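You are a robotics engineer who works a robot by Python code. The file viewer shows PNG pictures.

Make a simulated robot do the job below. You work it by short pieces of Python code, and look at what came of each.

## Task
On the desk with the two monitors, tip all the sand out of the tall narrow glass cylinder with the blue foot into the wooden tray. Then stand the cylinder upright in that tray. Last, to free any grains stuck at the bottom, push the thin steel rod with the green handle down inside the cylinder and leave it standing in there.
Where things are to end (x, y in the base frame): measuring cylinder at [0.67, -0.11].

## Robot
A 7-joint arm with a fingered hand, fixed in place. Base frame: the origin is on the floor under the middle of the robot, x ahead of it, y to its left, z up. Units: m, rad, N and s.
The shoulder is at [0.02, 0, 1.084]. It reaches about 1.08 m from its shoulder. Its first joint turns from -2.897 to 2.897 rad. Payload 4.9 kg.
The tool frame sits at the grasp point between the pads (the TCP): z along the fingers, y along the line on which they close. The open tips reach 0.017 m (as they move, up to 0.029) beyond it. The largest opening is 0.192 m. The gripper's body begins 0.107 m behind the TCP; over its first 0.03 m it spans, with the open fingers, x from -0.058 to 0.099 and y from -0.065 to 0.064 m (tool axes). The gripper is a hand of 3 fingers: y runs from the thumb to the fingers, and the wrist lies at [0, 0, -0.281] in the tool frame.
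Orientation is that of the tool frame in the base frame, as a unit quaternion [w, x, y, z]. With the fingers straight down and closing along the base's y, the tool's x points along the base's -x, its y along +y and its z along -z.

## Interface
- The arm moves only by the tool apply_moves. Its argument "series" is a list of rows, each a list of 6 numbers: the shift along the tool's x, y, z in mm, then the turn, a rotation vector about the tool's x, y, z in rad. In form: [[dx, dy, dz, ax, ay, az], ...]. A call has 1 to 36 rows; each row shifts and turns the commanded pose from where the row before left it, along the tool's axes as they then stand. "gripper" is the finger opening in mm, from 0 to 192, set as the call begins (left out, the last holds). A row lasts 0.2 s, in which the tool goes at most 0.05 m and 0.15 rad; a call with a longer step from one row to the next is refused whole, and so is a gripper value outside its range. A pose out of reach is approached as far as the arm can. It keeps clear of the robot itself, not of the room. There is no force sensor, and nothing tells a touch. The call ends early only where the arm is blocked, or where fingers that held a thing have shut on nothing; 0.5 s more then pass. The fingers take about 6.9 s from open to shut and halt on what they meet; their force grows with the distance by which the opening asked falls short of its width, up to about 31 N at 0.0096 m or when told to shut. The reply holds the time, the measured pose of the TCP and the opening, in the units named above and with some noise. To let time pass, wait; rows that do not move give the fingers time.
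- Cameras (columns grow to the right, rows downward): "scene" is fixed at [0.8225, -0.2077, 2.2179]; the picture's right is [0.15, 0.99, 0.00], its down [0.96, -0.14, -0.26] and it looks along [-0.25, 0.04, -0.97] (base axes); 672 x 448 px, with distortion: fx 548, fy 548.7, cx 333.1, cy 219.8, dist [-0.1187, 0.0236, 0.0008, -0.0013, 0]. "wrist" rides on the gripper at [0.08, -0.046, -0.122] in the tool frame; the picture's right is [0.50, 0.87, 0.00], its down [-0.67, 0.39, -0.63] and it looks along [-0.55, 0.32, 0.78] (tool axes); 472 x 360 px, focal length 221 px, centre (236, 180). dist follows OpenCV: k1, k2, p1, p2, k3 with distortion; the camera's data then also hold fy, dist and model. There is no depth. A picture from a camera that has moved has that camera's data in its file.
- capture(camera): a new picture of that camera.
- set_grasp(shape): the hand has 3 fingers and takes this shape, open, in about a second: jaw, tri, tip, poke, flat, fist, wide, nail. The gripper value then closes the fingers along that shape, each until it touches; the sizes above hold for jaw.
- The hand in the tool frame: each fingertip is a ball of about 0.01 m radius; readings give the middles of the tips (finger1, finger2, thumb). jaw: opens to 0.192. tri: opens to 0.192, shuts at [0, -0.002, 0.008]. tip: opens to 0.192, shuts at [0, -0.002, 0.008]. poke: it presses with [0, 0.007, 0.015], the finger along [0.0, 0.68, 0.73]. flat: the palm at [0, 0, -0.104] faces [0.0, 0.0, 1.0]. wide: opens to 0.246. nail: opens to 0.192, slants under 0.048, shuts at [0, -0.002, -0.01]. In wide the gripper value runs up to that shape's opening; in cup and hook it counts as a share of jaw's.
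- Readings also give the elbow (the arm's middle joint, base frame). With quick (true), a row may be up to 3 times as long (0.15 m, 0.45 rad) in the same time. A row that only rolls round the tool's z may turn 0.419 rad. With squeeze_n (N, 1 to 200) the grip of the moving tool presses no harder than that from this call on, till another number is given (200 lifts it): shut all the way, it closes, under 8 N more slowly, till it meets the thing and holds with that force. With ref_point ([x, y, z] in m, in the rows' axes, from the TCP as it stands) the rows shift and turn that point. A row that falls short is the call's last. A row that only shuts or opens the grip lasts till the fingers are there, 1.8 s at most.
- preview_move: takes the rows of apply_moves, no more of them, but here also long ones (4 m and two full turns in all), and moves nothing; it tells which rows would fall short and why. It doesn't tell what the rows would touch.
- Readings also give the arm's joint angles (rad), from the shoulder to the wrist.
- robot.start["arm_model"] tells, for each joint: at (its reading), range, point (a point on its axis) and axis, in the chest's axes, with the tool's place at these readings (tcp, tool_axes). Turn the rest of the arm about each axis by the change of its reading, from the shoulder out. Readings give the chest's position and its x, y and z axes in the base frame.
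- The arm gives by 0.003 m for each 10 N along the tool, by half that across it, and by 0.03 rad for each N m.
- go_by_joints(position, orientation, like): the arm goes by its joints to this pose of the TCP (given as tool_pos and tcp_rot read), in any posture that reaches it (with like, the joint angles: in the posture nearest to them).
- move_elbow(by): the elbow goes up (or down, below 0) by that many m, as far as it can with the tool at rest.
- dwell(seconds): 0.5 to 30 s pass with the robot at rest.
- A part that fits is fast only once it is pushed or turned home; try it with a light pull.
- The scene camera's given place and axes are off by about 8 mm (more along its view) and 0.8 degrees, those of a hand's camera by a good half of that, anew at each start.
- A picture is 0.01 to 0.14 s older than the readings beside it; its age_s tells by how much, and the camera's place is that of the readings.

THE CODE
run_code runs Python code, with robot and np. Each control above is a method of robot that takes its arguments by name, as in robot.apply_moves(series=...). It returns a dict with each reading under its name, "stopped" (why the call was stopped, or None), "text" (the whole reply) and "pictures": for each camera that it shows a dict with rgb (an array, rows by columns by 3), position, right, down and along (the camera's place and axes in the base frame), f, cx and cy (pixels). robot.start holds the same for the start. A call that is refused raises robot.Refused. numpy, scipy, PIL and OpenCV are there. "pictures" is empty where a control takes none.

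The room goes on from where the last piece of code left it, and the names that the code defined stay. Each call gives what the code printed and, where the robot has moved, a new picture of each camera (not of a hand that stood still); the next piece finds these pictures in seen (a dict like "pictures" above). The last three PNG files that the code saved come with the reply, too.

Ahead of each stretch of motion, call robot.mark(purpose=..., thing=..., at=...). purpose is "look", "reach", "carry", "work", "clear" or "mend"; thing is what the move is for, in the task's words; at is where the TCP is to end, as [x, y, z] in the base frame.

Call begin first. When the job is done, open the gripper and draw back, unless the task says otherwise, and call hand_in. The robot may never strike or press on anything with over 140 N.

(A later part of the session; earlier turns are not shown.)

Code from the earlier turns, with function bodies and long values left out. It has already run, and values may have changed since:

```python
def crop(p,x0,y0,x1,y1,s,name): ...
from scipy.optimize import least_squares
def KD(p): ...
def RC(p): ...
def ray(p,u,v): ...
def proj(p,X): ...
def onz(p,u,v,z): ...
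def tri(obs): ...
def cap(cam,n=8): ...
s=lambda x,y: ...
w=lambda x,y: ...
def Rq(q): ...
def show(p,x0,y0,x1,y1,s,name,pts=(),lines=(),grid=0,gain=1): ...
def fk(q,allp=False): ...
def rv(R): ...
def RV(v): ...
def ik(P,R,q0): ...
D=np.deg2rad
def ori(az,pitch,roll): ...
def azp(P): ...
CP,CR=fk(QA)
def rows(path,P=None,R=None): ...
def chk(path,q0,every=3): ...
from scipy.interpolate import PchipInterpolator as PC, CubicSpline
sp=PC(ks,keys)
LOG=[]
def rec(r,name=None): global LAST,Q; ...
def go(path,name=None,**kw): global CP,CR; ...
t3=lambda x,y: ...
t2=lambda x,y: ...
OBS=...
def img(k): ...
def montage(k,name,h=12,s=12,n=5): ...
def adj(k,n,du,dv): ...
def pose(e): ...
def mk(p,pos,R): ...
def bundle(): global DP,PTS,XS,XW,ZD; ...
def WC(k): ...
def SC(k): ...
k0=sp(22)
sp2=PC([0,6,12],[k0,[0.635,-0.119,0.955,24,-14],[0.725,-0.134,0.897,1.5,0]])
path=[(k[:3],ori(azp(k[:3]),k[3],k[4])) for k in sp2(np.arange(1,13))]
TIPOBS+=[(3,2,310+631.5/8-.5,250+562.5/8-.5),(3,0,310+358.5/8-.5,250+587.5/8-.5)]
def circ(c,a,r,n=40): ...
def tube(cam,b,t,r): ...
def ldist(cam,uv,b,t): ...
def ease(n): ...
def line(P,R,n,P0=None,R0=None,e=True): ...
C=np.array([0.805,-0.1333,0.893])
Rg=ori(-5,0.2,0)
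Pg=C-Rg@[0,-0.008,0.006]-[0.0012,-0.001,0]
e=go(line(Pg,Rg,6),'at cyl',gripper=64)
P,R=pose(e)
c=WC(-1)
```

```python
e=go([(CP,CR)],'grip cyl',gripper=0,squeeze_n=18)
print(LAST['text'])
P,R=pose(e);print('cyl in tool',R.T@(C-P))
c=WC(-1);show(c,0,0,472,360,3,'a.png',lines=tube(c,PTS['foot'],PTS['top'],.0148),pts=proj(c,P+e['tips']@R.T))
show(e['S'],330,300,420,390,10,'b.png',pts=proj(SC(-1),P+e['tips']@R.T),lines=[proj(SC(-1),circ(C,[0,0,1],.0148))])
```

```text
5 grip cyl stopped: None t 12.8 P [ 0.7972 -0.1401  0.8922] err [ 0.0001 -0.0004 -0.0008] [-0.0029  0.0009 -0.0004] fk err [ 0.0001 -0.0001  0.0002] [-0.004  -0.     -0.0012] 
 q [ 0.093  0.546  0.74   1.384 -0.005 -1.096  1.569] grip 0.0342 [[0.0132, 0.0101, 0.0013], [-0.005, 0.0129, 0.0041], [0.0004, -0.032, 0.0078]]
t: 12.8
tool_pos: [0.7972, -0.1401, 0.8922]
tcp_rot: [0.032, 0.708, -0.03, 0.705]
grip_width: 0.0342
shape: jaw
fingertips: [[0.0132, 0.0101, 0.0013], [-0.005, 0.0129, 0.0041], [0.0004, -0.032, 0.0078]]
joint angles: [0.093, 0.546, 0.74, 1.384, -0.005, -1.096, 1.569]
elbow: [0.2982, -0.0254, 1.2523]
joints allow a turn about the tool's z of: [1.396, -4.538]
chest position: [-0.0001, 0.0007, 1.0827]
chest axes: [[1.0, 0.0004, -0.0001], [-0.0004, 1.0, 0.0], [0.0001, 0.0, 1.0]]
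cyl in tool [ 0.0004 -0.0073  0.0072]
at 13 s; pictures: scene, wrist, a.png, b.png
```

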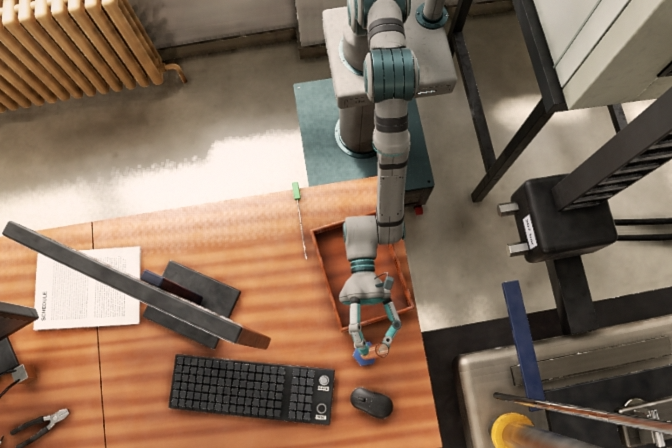

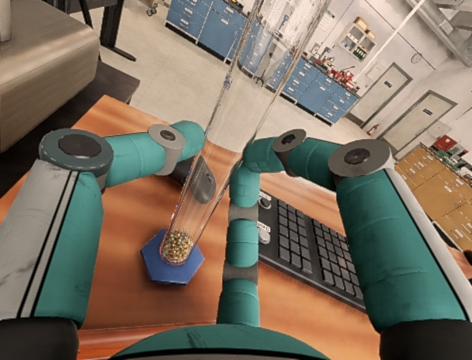

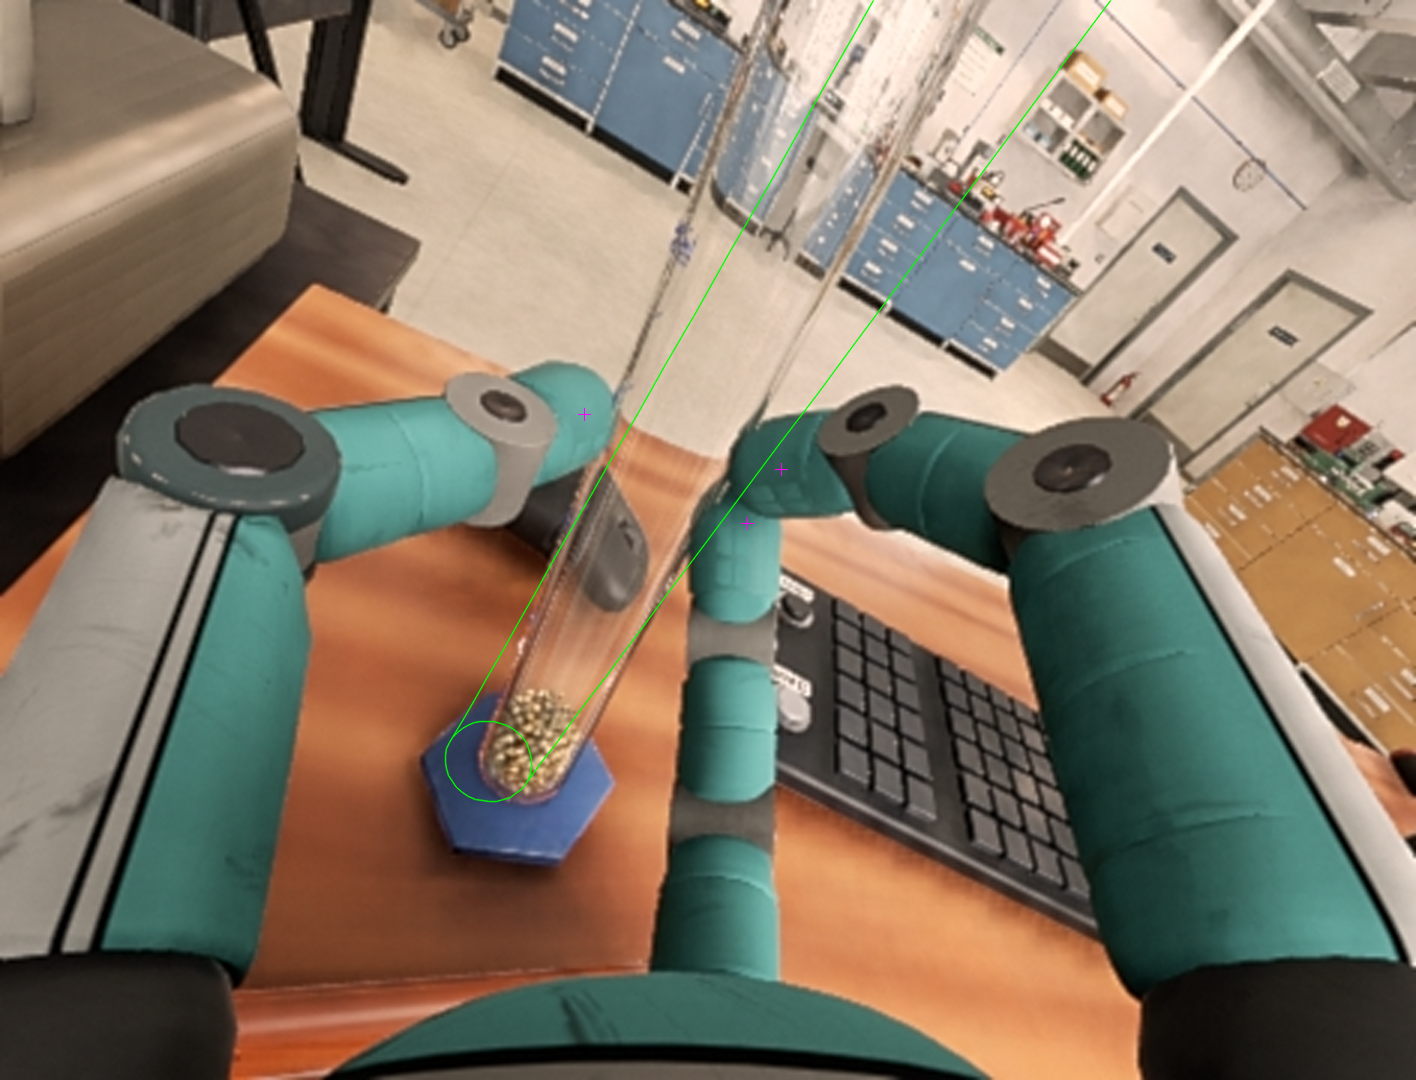

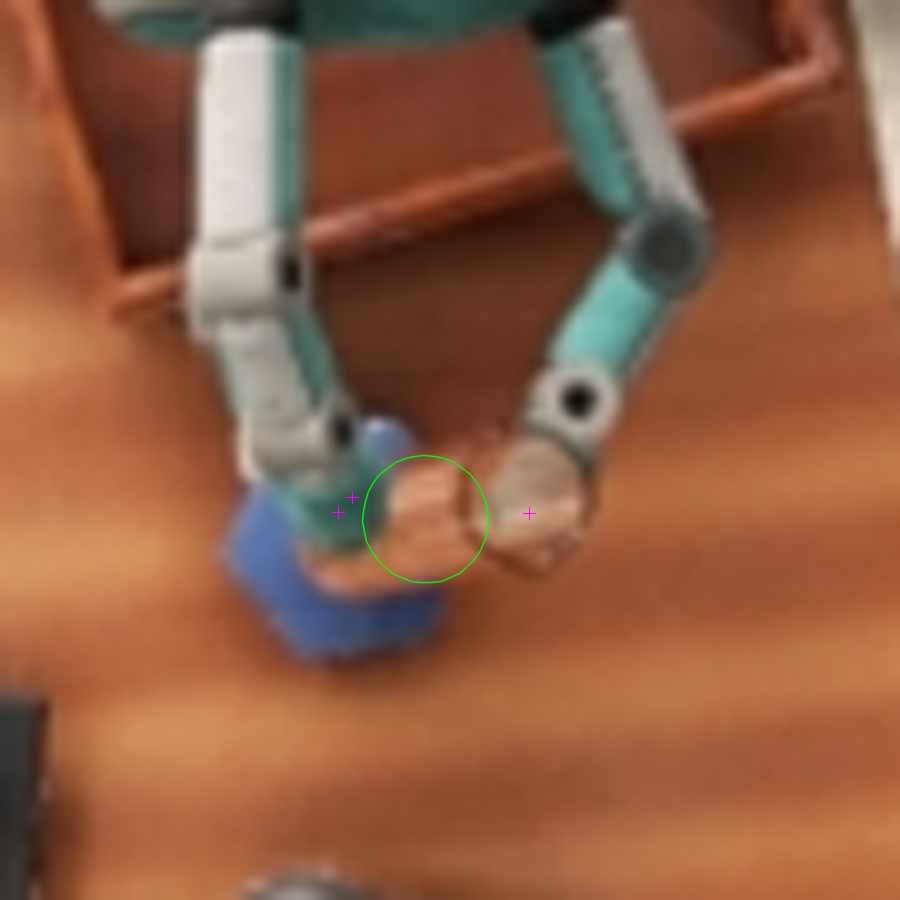

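```python
robot.mark(purpose='mend',thing='glass cylinder with the blue foot',at=CP.tolist())
e=go([(CP,CR)]*3,'regrip cyl',gripper=36,squeeze_n=25)
P,R=pose(e)
c=WC(-1);show(c,0,0,472,360,3,'a.png',lines=tube(c,PTS['foot'],PTS['top'],.0148),pts=proj(c,P+e['tips']@R.T))
show(e['S'],330,300,420,390,10,'b.png',pts=proj(SC(-1),P+e['tips']@R.T),lines=[proj(SC(-1),circ(C,[0,0,1],.0148))])
```

```text
6 regrip cyl stopped: None t 14.5 P [ 0.7972 -0.1401  0.8925] err [ 0.0001 -0.0004 -0.0005] [-0.0031 -0.0019 -0.0004] fk err [-0.0001 -0.0006  0.0001] [-0.0031 -0.0001 -0.0029] 
 q [ 0.093  0.546  0.74   1.384 -0.003 -1.096  1.569] grip 0.0362 [[0.0133, 0.0105, 0.0015], [-0.0074, 0.0123, 0.0058], [-0.0001, -0.0348, 0.0076]]
at 14 s; pictures: scene, wrist, a.png, b.png
```

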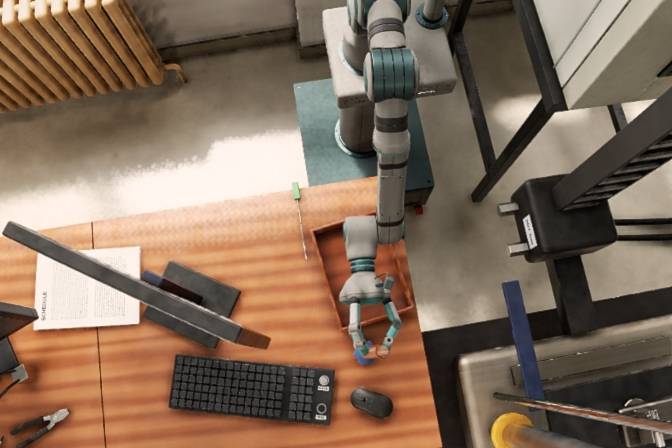

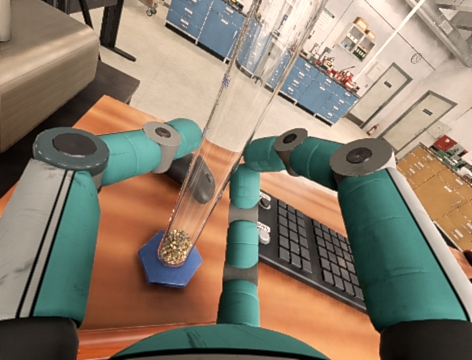

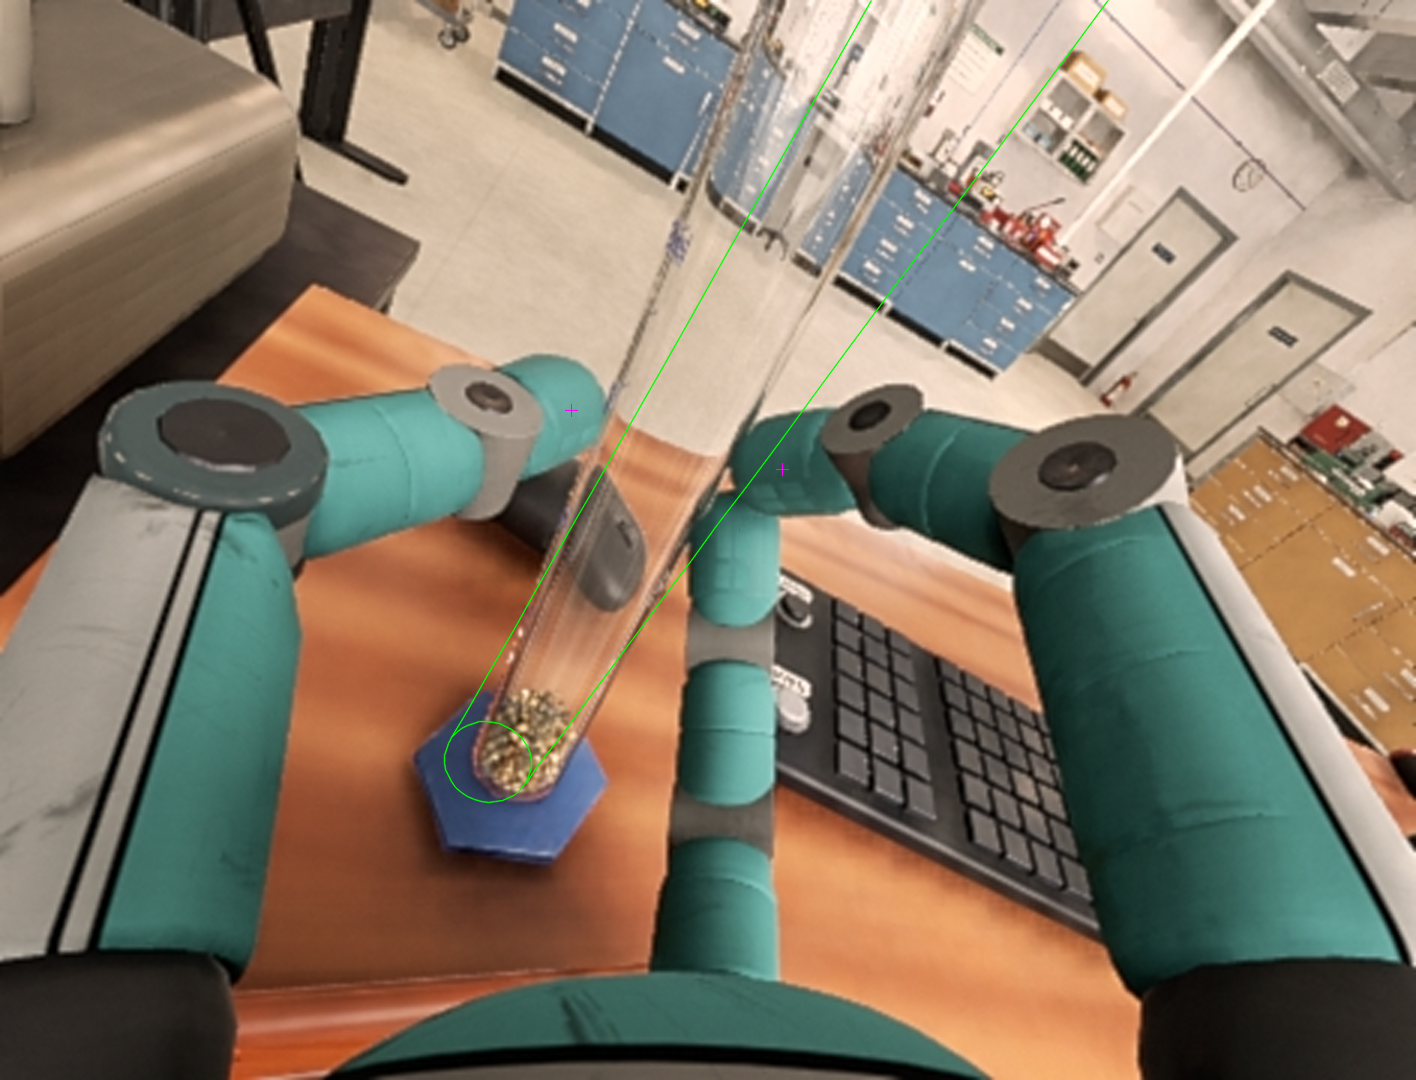

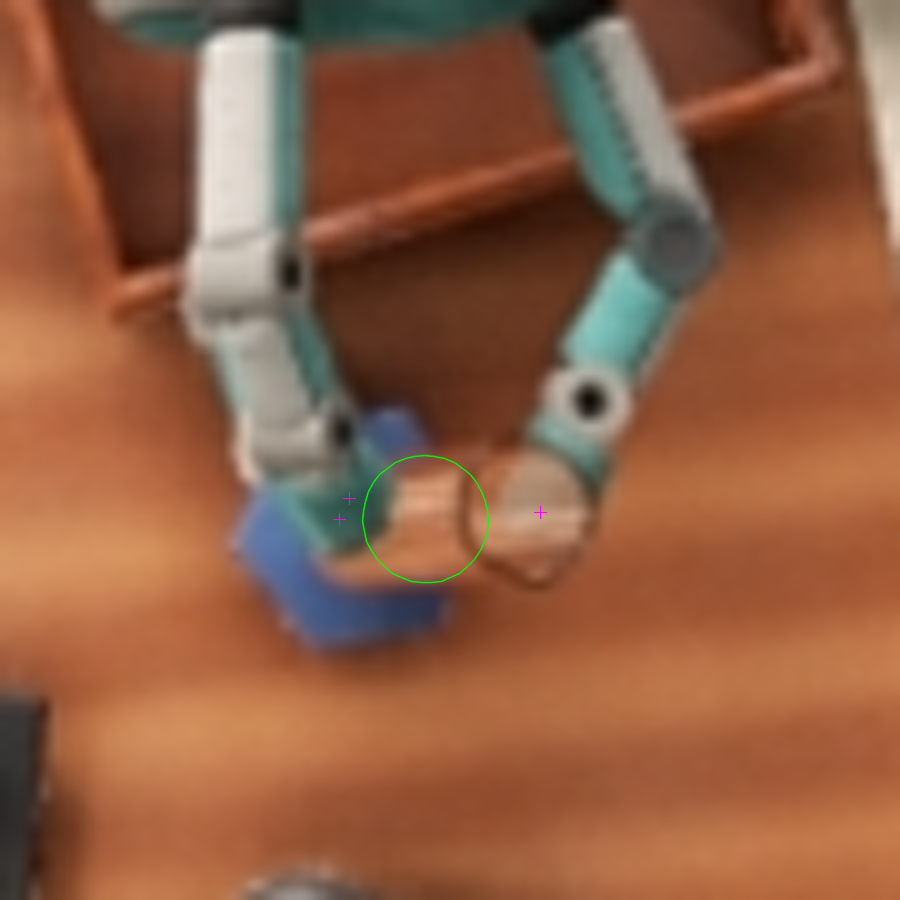

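```python
e=go([(CP,CR)],'regrip cyl2',gripper=0,squeeze_n=18)
P,R=pose(e)
c=WC(-1);show(c,0,0,472,360,3,'a.png',pts=proj(c,P+e['tips']@R.T))
show(e['S'],330,300,420,390,10,'b.png',pts=proj(SC(-1),P+e['tips']@R.T))
```

```text
7 regrip cyl2 stopped: None t 15.8 P [ 0.7972 -0.1401  0.8921] err [ 0.0001 -0.0004 -0.0009] [-0.003  -0.0005 -0.0005] fk err [ 0.0001 -0.0001  0.0002] [-0.004  -0.     -0.0012] 
 q [ 0.093  0.546  0.74   1.384 -0.005 -1.096  1.569] grip 0.0312 [[0.0122, 0.0076, 0.0023], [-0.0028, 0.01, 0.0044], [-0.001, -0.0328, 0.0077]]
at 16 s; pictures: scene, wrist, a.png, b.png
```

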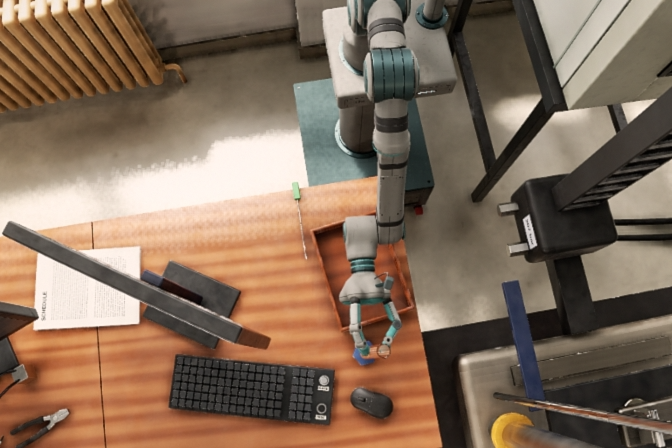

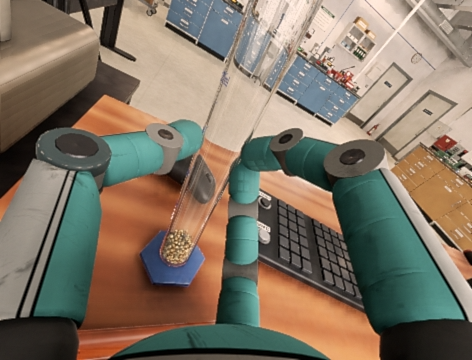

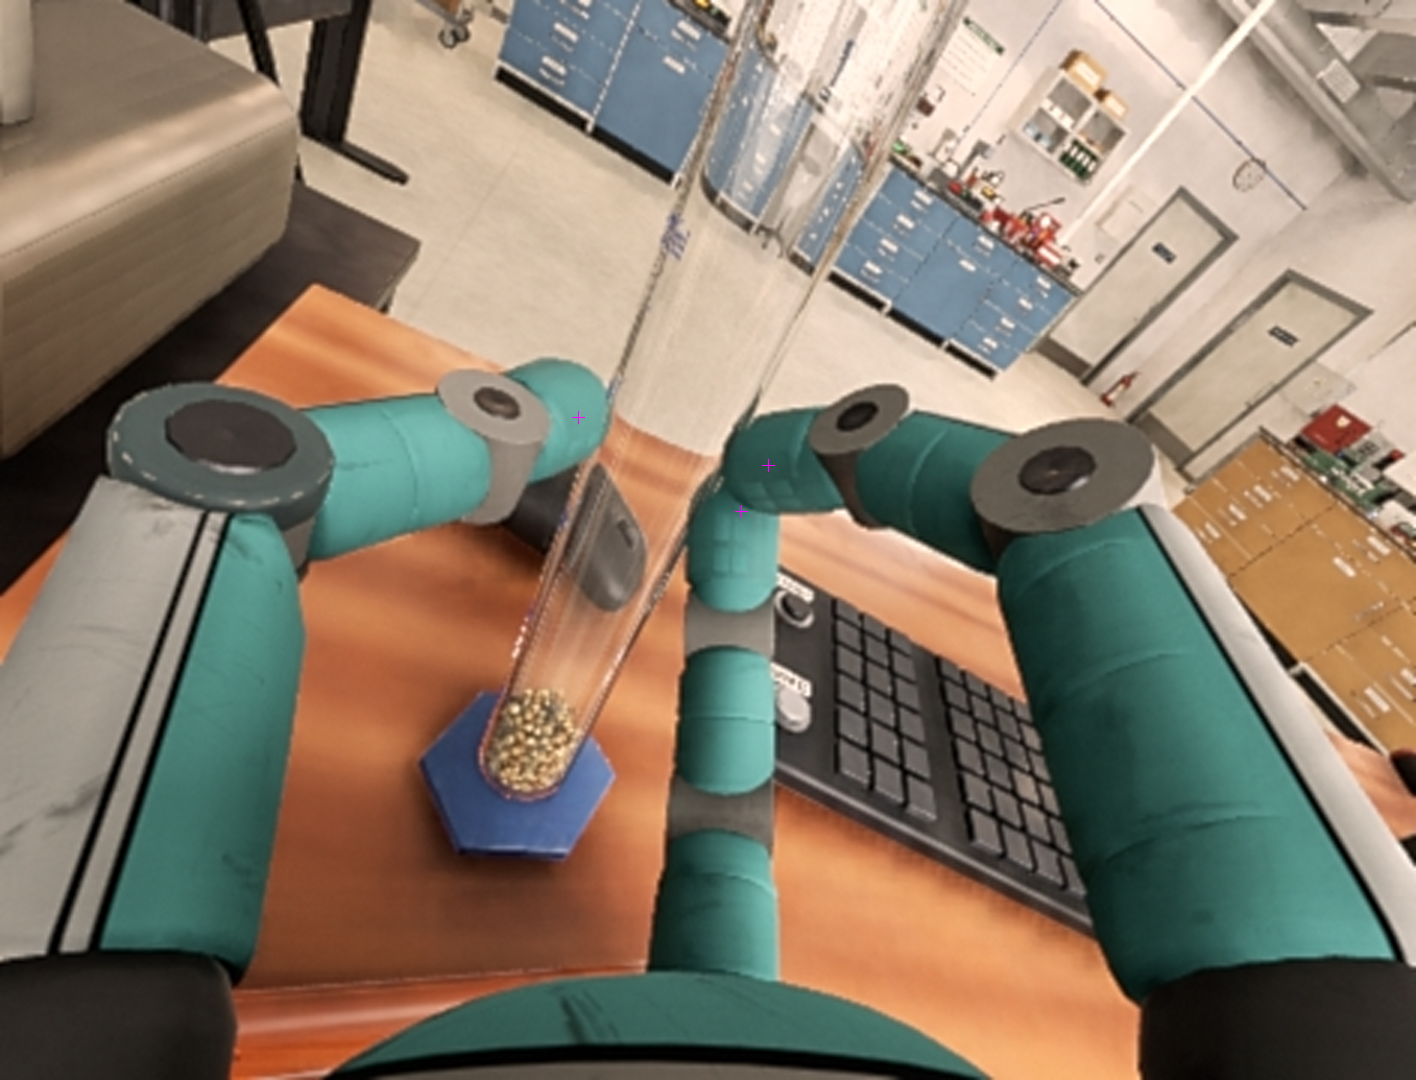

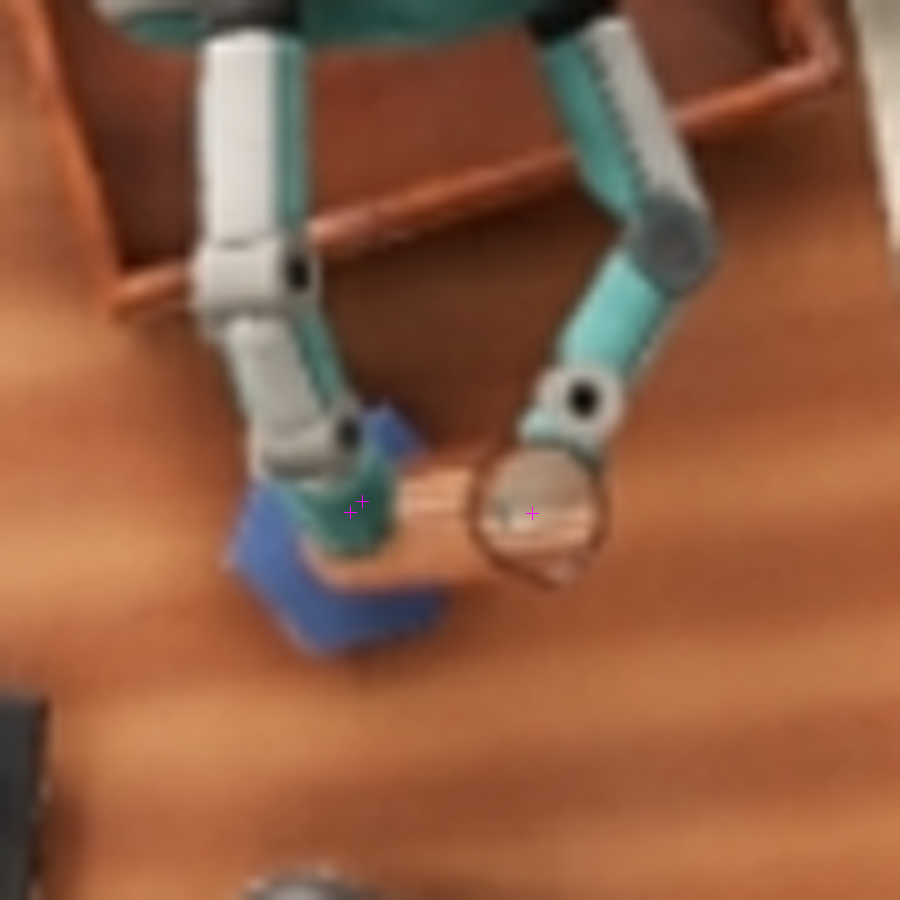

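```python
H=0.2476
def fitcyl(k,edges=(),wfoot=None,stop=None,sfoot=None,wtop=None,x0=(-.139,.008,.007,-.12,0),r=.0146):
    P,R=pose(LOG[k]);c=WC(k);s=SC(k)
    def mod(x):
        a=np.array([1,x[3],x[4]]);a/=np.linalg.norm(a);return x[:3],a
    def f(x):
        b,a=mod(x);B=P+R@b;T=P+R@(b+a*H);res=[]
        for uv in edges:res.append([(abs(ldist(c,uv,B,T))-r)/.0005])
        if wfoot is not None:res.append(proj(c,B)[0]-wfoot)
        if wtop is not None:res.append(proj(c,T)[0]-wtop)
        if stop is not None:res.append((proj(s,T)[0]-stop)/.4)
        if sfoot is not None:res.append((proj(s,B)[0]-sfoot)/.8)
        res.append([(x[0]-x0[0])/.004])
        return np.concatenate(res)
    o=least_squares(f,x0,x_scale=.01);b,a=mod(o.x);print('res',o.fun.round(1))
    print('foot in tool',b,'axis',a,'axis world',R@a,'foot world',P+R@b,'top world',P+R@(b+a*H))
    for t in LOG[k]['tips']:
        d=t-b;al=d@a;d=d-al*a;print(' tip along',round(al,4),'radial',d,np.linalg.norm(d).round(4),'angle',np.rad2deg(np.arctan2(d[2],abs(d[1]))).round(1))
    return b,a
sc=lambda x,y,x0=330,y0=300,s=10:(x0+(x+.5)/s-.5,y0+(y+.5)/s-.5)
fitcyl(4,[t3(*u) for u in[(868,0),(735,235),(610,455),(515,620),(1103,0),(885,300),(757,478),(600,680)]],t3(484,766),sc(450,512))
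fitcyl(5,[t3(*u) for u in[(765,0),(690,200),(625,385),(530,610),(983,0),(860,230),(775,385),(620,680)]],t3(518,772),sc(528,503))
b,a=fitcyl(7,[t3(*u) for u in[(747,0),(680,195),(615,375),(530,610),(967,0),(845,235),(765,385),(617,680)]],t3(517,768),sc(540,510))
P,R=pose(LOG[7]);c=WC(7);show(c,100,0,372,300,4,'a.png',lines=tube(c,P+R@b,P+R@(b+a*H),.0146)+[proj(c,circ(P+R@b,R@a,.032))])
c=SC(7);show(c,330,300,420,390,10,'b.png',lines=tube(c,P+R@b,P+R@(b+a*H),.0146)+[proj(c,circ(P+R@b,R@a,.032))])
```

```text
res [ 0.9  0.5  0.2  0.5 -0.6  0.6  2.1 -0.5 -0.3  0.2  0.9 -0.3  0.5]
foot in tool [-0.1368 -0.0095  0.0035] axis [0.9998 0.0096 0.017 ] axis world [ 0.0191 -0.0064  0.9998] foot world [ 0.8012 -0.1315  0.7563] top world [ 0.8059 -0.1331  1.0038]
 tip along 0.1725 radial [-0.0003  0.0285  0.0018] 0.0286 angle 3.5
 tip along 0.1018 radial [-0.0003  0.0295  0.0019] 0.0296 angle 3.6
 tip along 0.1364 radial [ 0.0003 -0.0335  0.0027] 0.0336 angle 4.6
res [ 0.7  0.3 -1.8  2.1 -0.3  0.  -0.4  1.6  0.   0.6  0.8 -0.   0.5]
foot in tool [-0.1371  0.0027  0.0047] axis [ 0.994  -0.1089  0.0104] axis world [0.0238 0.1107 0.9936] foot world [ 0.8011 -0.1435  0.7556] top world [ 0.807  -0.1161  1.0016]
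 tip along 0.1485 radial [ 0.0026  0.0236 -0.0049] 0.0243 angle -11.8
 tip along 0.1301 radial [ 0.0027  0.0244 -0.0019] 0.0246 angle -4.5
 tip along 0.1404 radial [-0.0021 -0.0194  0.0017] 0.0196 angle 4.9
res [ 1.2  0.3  0.4  0.6  0.7  0.6 -0.3  1.7  0.8  0.9  0.7 -0.6  0.5]
foot in tool [-0.1369  0.0028  0.0057] axis [ 0.9928 -0.1195  0.0113] axis world [0.025  0.1212 0.9923] foot world [ 0.8022 -0.1437  0.7558] top world [ 0.8084 -0.1137  1.0015]
 tip along 0.1474 radial [ 0.0028  0.0224 -0.0051] 0.0232 angle -12.8
 tip along 0.1322 radial [ 0.0028  0.023  -0.0028] 0.0233 angle -7.0
 tip along 0.1392 radial [-0.0023 -0.019   0.0004] 0.0191 angle 1.2
at 16 s; pictures: a.png, b.png
```

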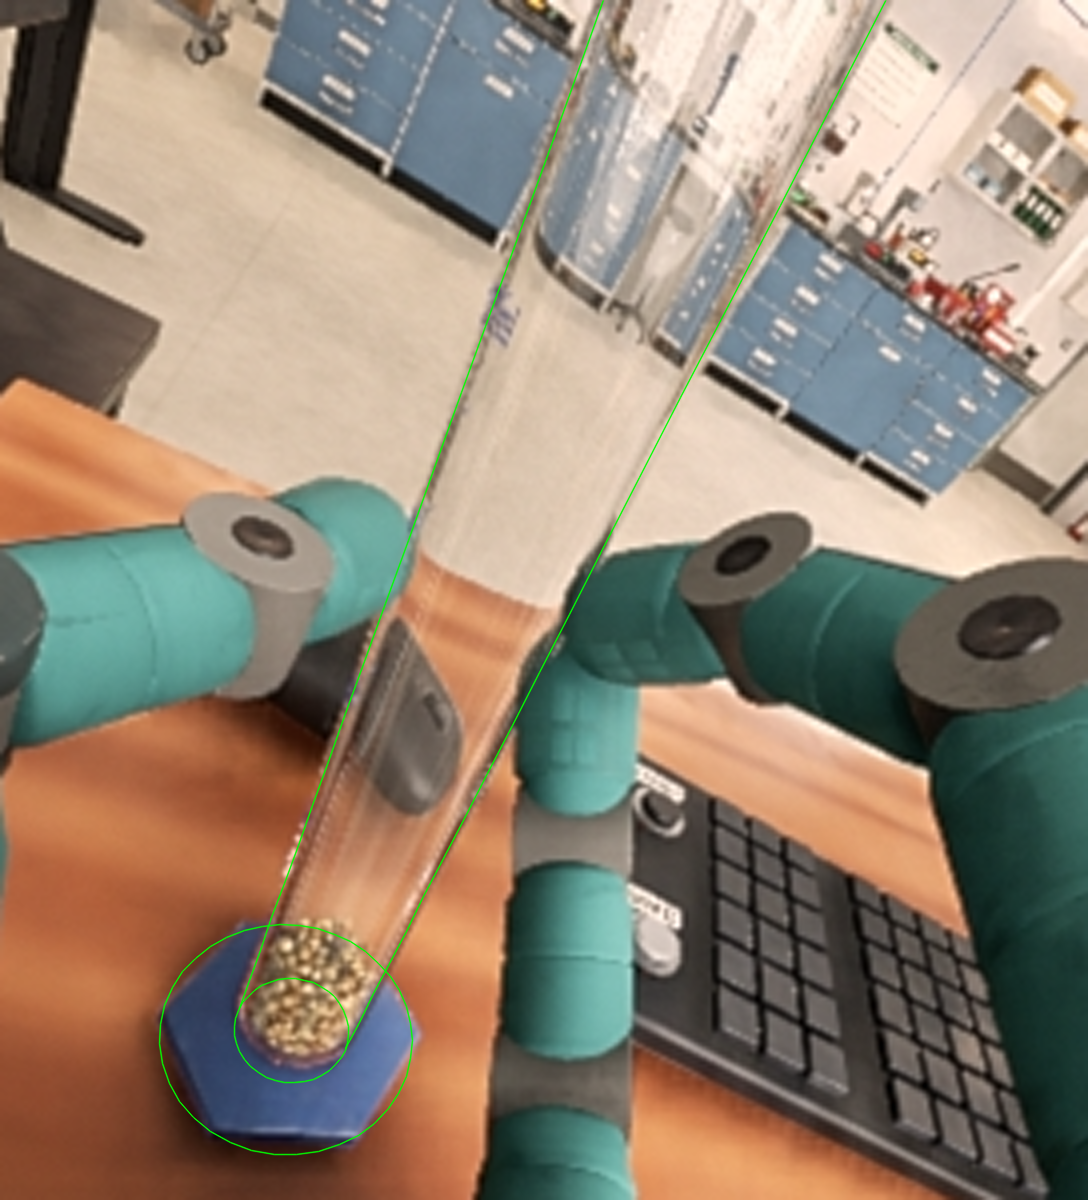

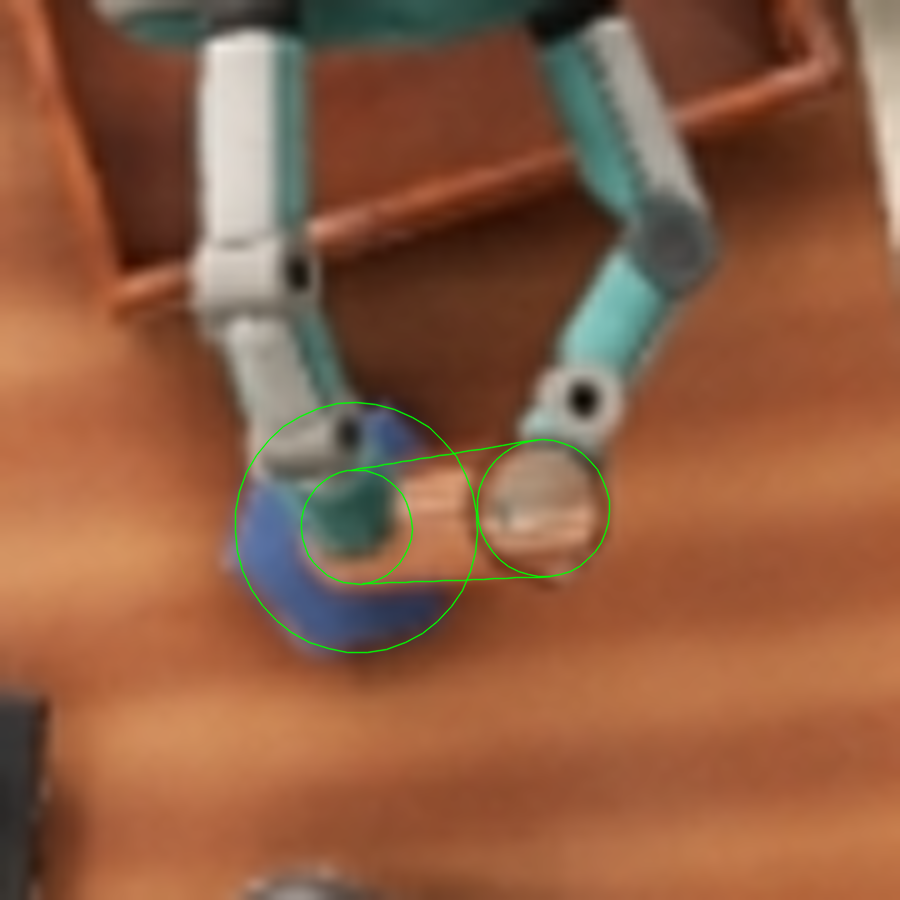

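```python
print('monitor corner',*tri([(SC(0),270,337),(WC(2),*t3(908,560))]))
robot.mark(purpose='carry',thing='glass cylinder with the blue foot',at=[0.53,-0.27,0.88])
e=go(line(CP+[-0.008,0,0.065],CR,6),'lift')
P,R=pose(e);c=WC(-1);show(c,0,0,472,360,3,'a.png',lines=tube(c,P+R@b,P+R@(b+a*H),.0146)+[proj(c,circ(P+R@b,R@a,.032))])
c=SC(-1);show(c,330,300,420,390,10,'b.png',lines=tube(c,P+R@b,P+R@(b+a*H),.0146)+[proj(c,circ(P+R@b,R@a,.032))])
```

```text
monitor corner [ 0.7337 -0.3691  0.8691] [0.0014, 0.0014]
8 lift stopped: None t 17.6 P [ 0.7903 -0.1396  0.9571] err [ 0.0012  0.0001 -0.0009] [-0.0044  0.0009 -0.0018] fk err [ 0.0004  0.0003 -0.0013] [-0.0031  0.0019 -0.0006] 
 q [ 0.094  0.379  0.723  1.497 -0.007 -1.023  1.571] grip 0.0313 [[0.0121, 0.0085, 0.0029], [-0.0048, 0.0093, 0.0049], [-0.0001, -0.0342, 0.0078]]
at 18 s; pictures: scene, wrist, a.png, b.png
```

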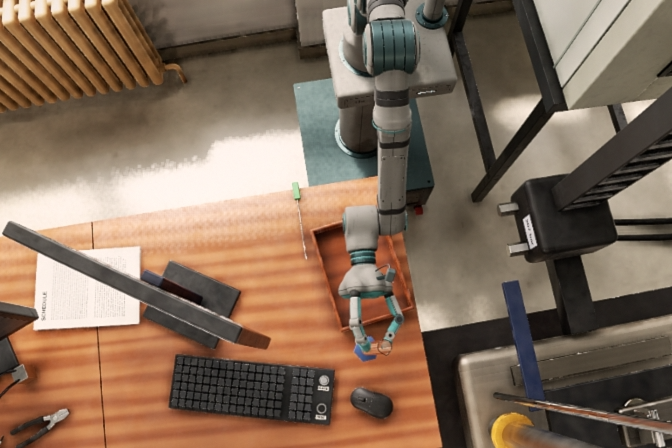

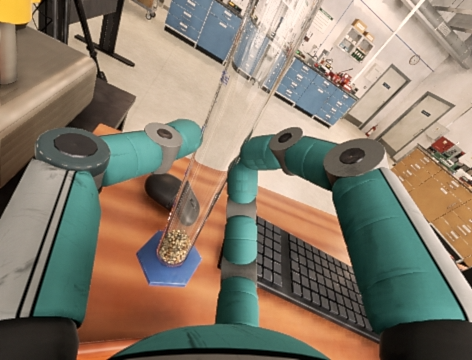

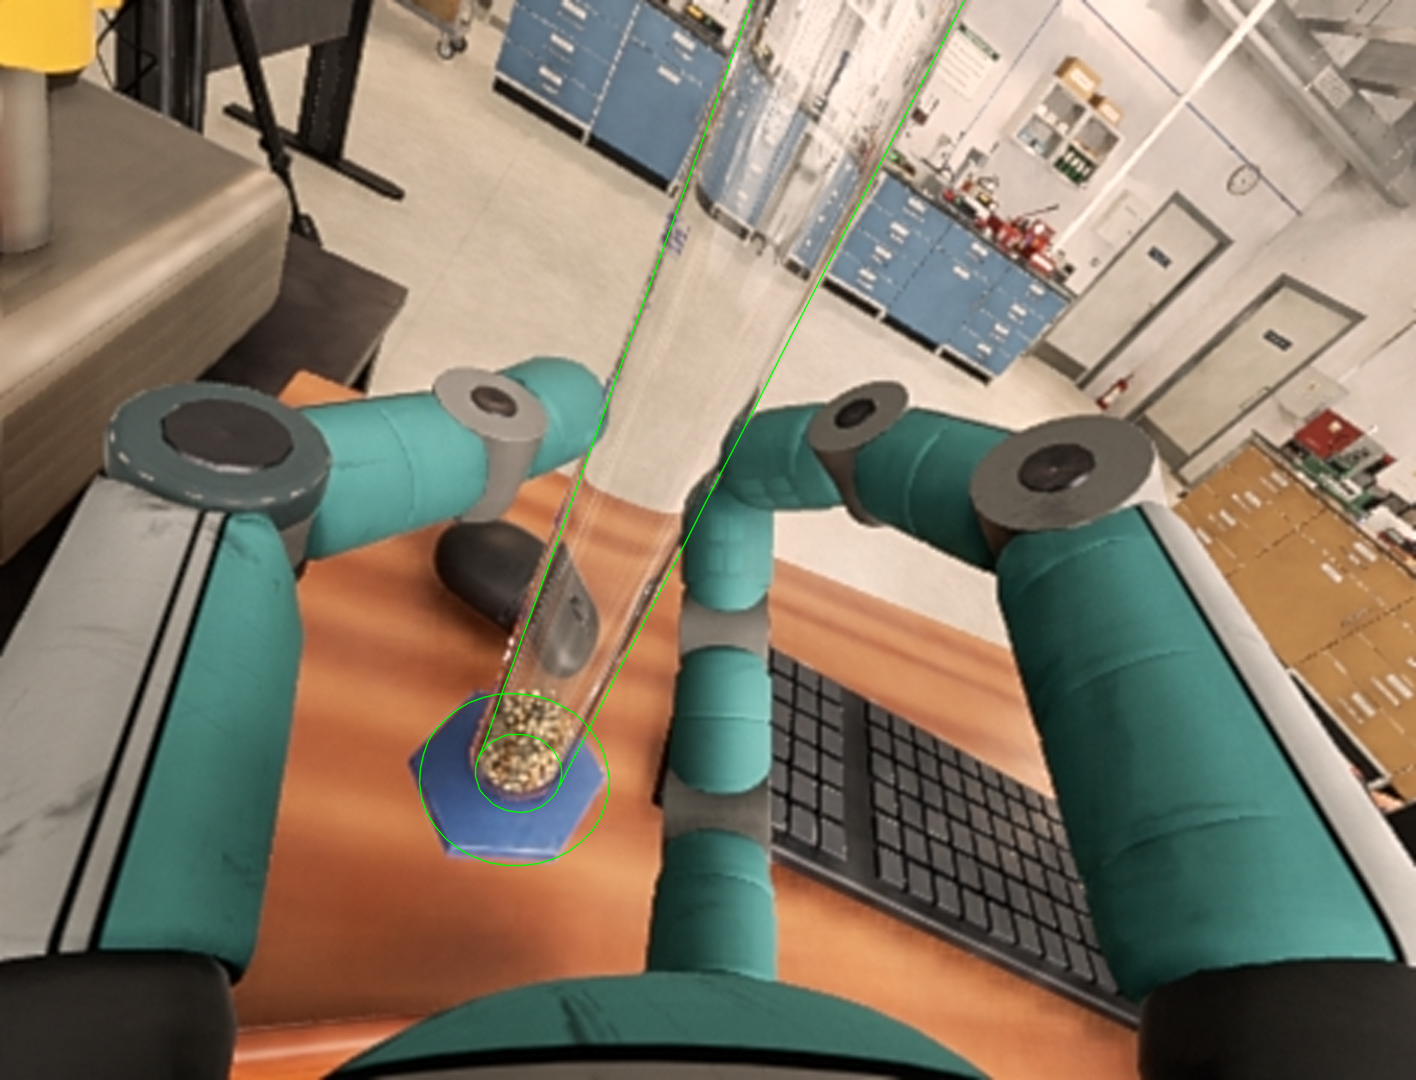

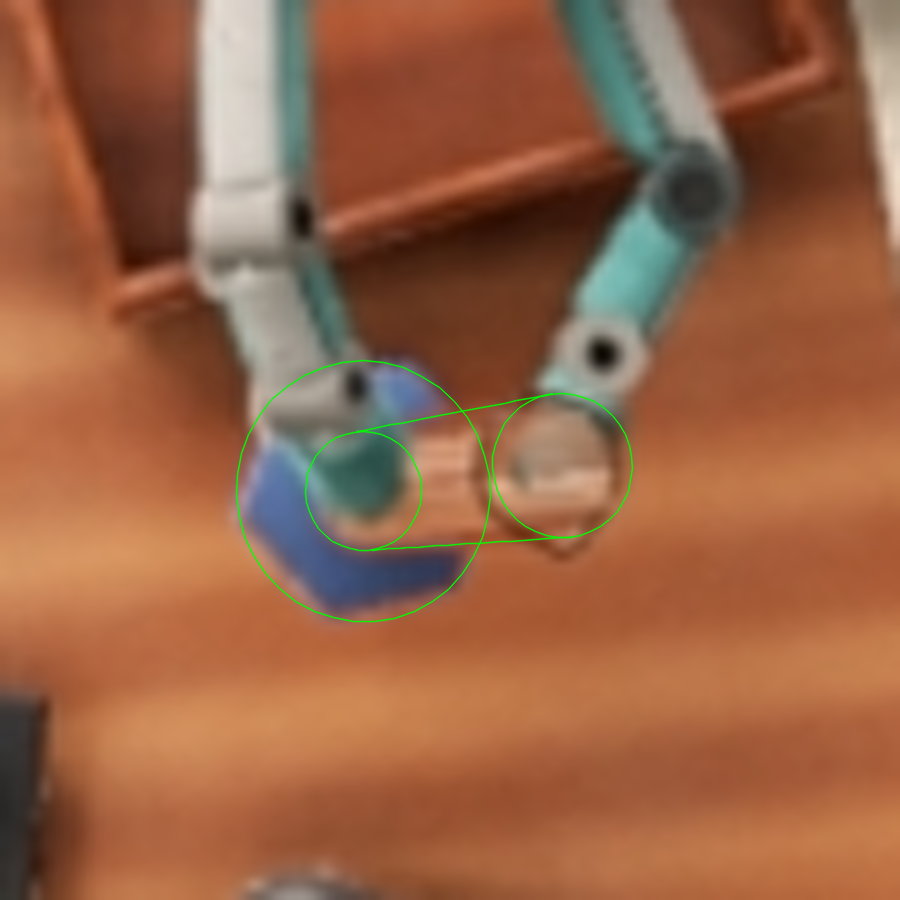

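```python
b=np.array([-0.137,0.0,0.0055]);a=np.array([0.995,-0.1,0.015]);a/=np.linalg.norm(a);m=b+a*H
TC=np.array([0.588,-0.120]);TU=np.array([np.cos(D(8)),np.sin(D(8))]);TV=np.array([-TU[1],TU[0]])
def dtray(X):
    u=abs((X[:2]-TC)@TU)-.136;v=abs((X[:2]-TC)@TV)-.096
    dh=np.hypot(max(u,0),max(v,0)) if max(u,v)>0 else -max(u,v)
    return min(np.hypot(max(dh-.004,0),max(X[2]-.797,0)),X[2]-.76)
HS=[((0,0,-.135),.072),((0,0,-.2),.05),((0,0,-.281),.065),((.088,-.051,-.135),.028)]+[((.058*np.cos(t),.058*np.sin(t),-.055),.016) for t in D([30,150,270])]+[((0,-.045,-.02),.014),((0,-.034,.008),.012)]
def clear(path,extra):
    out=[]
    for p,r in path:
        out.append((min(dtray(p+r@np.array(x))-rr for x,rr in HS),min(dtray(p+r@np.array(x))-rr for x,rr in extra)))
    o=np.array(out);print('clear hand',o[:,0].min().round(3),o[:,0].argmin(),'thing',o[:,1].min().round(3),o[:,1].argmin())
def cylS(b,a): return [(x,0.003) for x in circ(b,a,.033,13)]+[(b+a*s,.015) for s in np.linspace(.02,H-.01,12)]+[(x,0.001) for x in circ(b+a*H,a,.016,13)]
def bymouth(k):
    R=ori(k[3],k[4],k[5]);return (np.array(k[:3])-R@m,R)
M0=CP+CR@m
K=PC([0,2,9,16,21],[[*M0,-5,0.2,0],[*(M0+[-0.012,-0.001,0.001]),-5,1,-2],[0.66,-0.135,1.03,-7,9,-27],[0.56,-0.155,0.93,-8,16,-58],[0.54,-0.16,0.88,-8,18,-72]])
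path=[bymouth(k) for k in K(np.arange(1,22))]
q=chk(path,Q);clear(path,cylS(b,a))
KP=PC([72,86,104,124,154],[[0.54,-0.16,0.88,-8,18,-72],[0.538,-0.16,0.845,-8,18,-86],[0.536,-0.158,0.815,-8,18,-104],[0.534,-0.152,0.798,-8,18,-124],[0.53,-0.145,0.795,-8,18,-154]])
pp=[bymouth(k) for k in KP(np.linspace(72,154,12))];chk(pp,q);clear(pp,cylS(b,a))
print(robot.preview_move(series=rows(path+pp))['text'])
```

```text
21 rows; max step 26.9 0.085
2 [ 0.762 -0.149  0.96 ] [ 0.12  0.3   0.74  1.59 -0.04 -1.02  1.52] 0.0 0.0
5 [ 0.697 -0.175  0.954] [ 0.19  0.15  0.77  1.77 -0.1  -1.04  1.36] 0.0 0.0
8 [ 0.629 -0.203  0.946] [ 0.29  0.02  0.79  1.95 -0.19 -1.04  1.17] 0.0 0.0
11 [ 0.574 -0.231  0.928] [ 0.41 -0.05  0.81  2.05 -0.32 -1.04  0.96] 0.0 0.0
14 [ 0.533 -0.253  0.903] [ 0.53 -0.07  0.85  2.1  -0.43 -1.06  0.74] 0.0 0.0
17 [ 0.517 -0.264  0.887] [ 0.59 -0.06  0.87  2.09 -0.5  -1.06  0.57] 0.0 0.0
20 [ 0.513 -0.269  0.873] [ 0.61 -0.04  0.89  2.07 -0.52 -1.06  0.43] 0.0 0.0
clear hand 0.028 20 thing 0.008 6
12 rows; max step 316.7 1.282
2 [ 0.52  -0.269  0.864] [ 0.6  -0.02  0.92  2.02 -0.5  -1.06  0.16] 0.0 0.0
5 [ 0.532 -0.252  0.868] [ 0.53 -0.06  0.95  2.01 -0.43 -1.03 -0.23] 0.0 0.0
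8 [ 0.543 -0.217  0.886] [ 0.4  -0.14  0.95  2.05 -0.3  -0.98 -0.64] 0.0 0.0
11 [ 0.551 -0.174  0.902] [ 0.25 -0.22  0.93  2.1  -0.13 -0.93 -1.07] 0.0 0.0
clear hand 0.021 2 thing 0.022 5
every row is in reach
fingertips at the last pose, as now bent (base frame): [[0.553, -0.161, 0.893], [0.559, -0.169, 0.908], [0.55, -0.205, 0.885]]
at 18 s; pictures: scene, wrist
```

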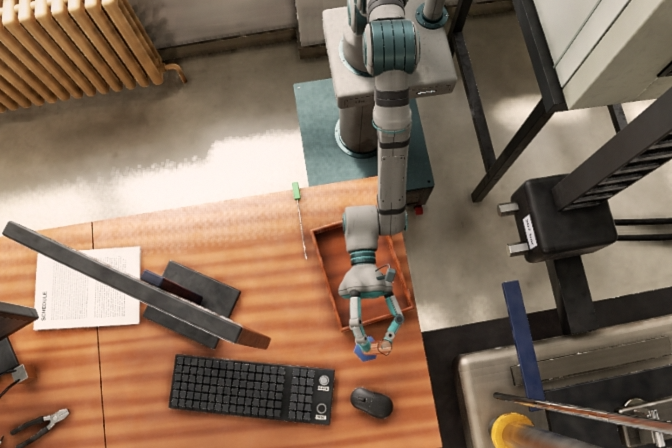

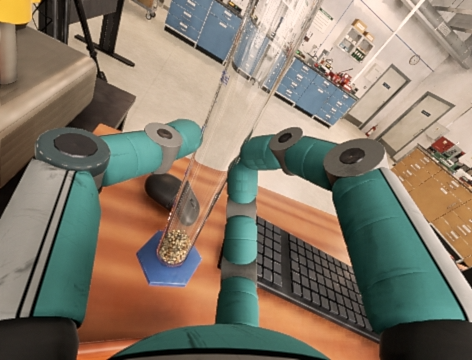

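```python
K=PC([0,2,5,9,16,21],[[*M0,-5,0.2,0],[*(M0+[-0.012,-0.001,0.006]),-5,1,-2],[0.735,-0.123,1.078,-6,4,-11],[0.66,-0.135,1.048,-7,9,-27],[0.56,-0.155,0.935,-8,16,-58],[0.54,-0.16,0.88,-8,18,-72]])
path=[bymouth(k) for k in K(np.arange(1,22))]
clear(path,cylS(b,a))
e=go(path,'prepour')
def viewcyl(k=-1,box=(230,170,430,350),s=6,ov=True):
    e=LOG[k];P,R=pose(e)
    for c,bx,ss,n in[(WC(k),(0,0,472,360),3,'a.png'),(SC(k),box,s,'b.png')]:
        show(c,*bx,ss,n,lines=(tube(c,P+R@b,P+R@(b+a*H),.0146)+[proj(c,circ(P+R@b,R@a,.032))]) if ov else ())
viewcyl()
```

```text
clear hand 0.028 20 thing 0.028 7
9 prepour stopped: None t 22.3 P [ 0.5119 -0.2684  0.8734] err [-0.0008  0.0005  0.0003] [-0.0024 -0.0021  0.0039] fk err [-0.0001  0.0002  0.    ] [-0.0008 -0.0018  0.0016] 
 q [ 0.611 -0.052  0.906  2.061 -0.52  -1.059  0.431] grip 0.0326 [[0.0134, 0.0071, 0.0033], [-0.0048, 0.0093, 0.0049], [-0.0001, -0.0342, 0.0078]]
at 22 s; pictures: scene, wrist, a.png, b.png
```

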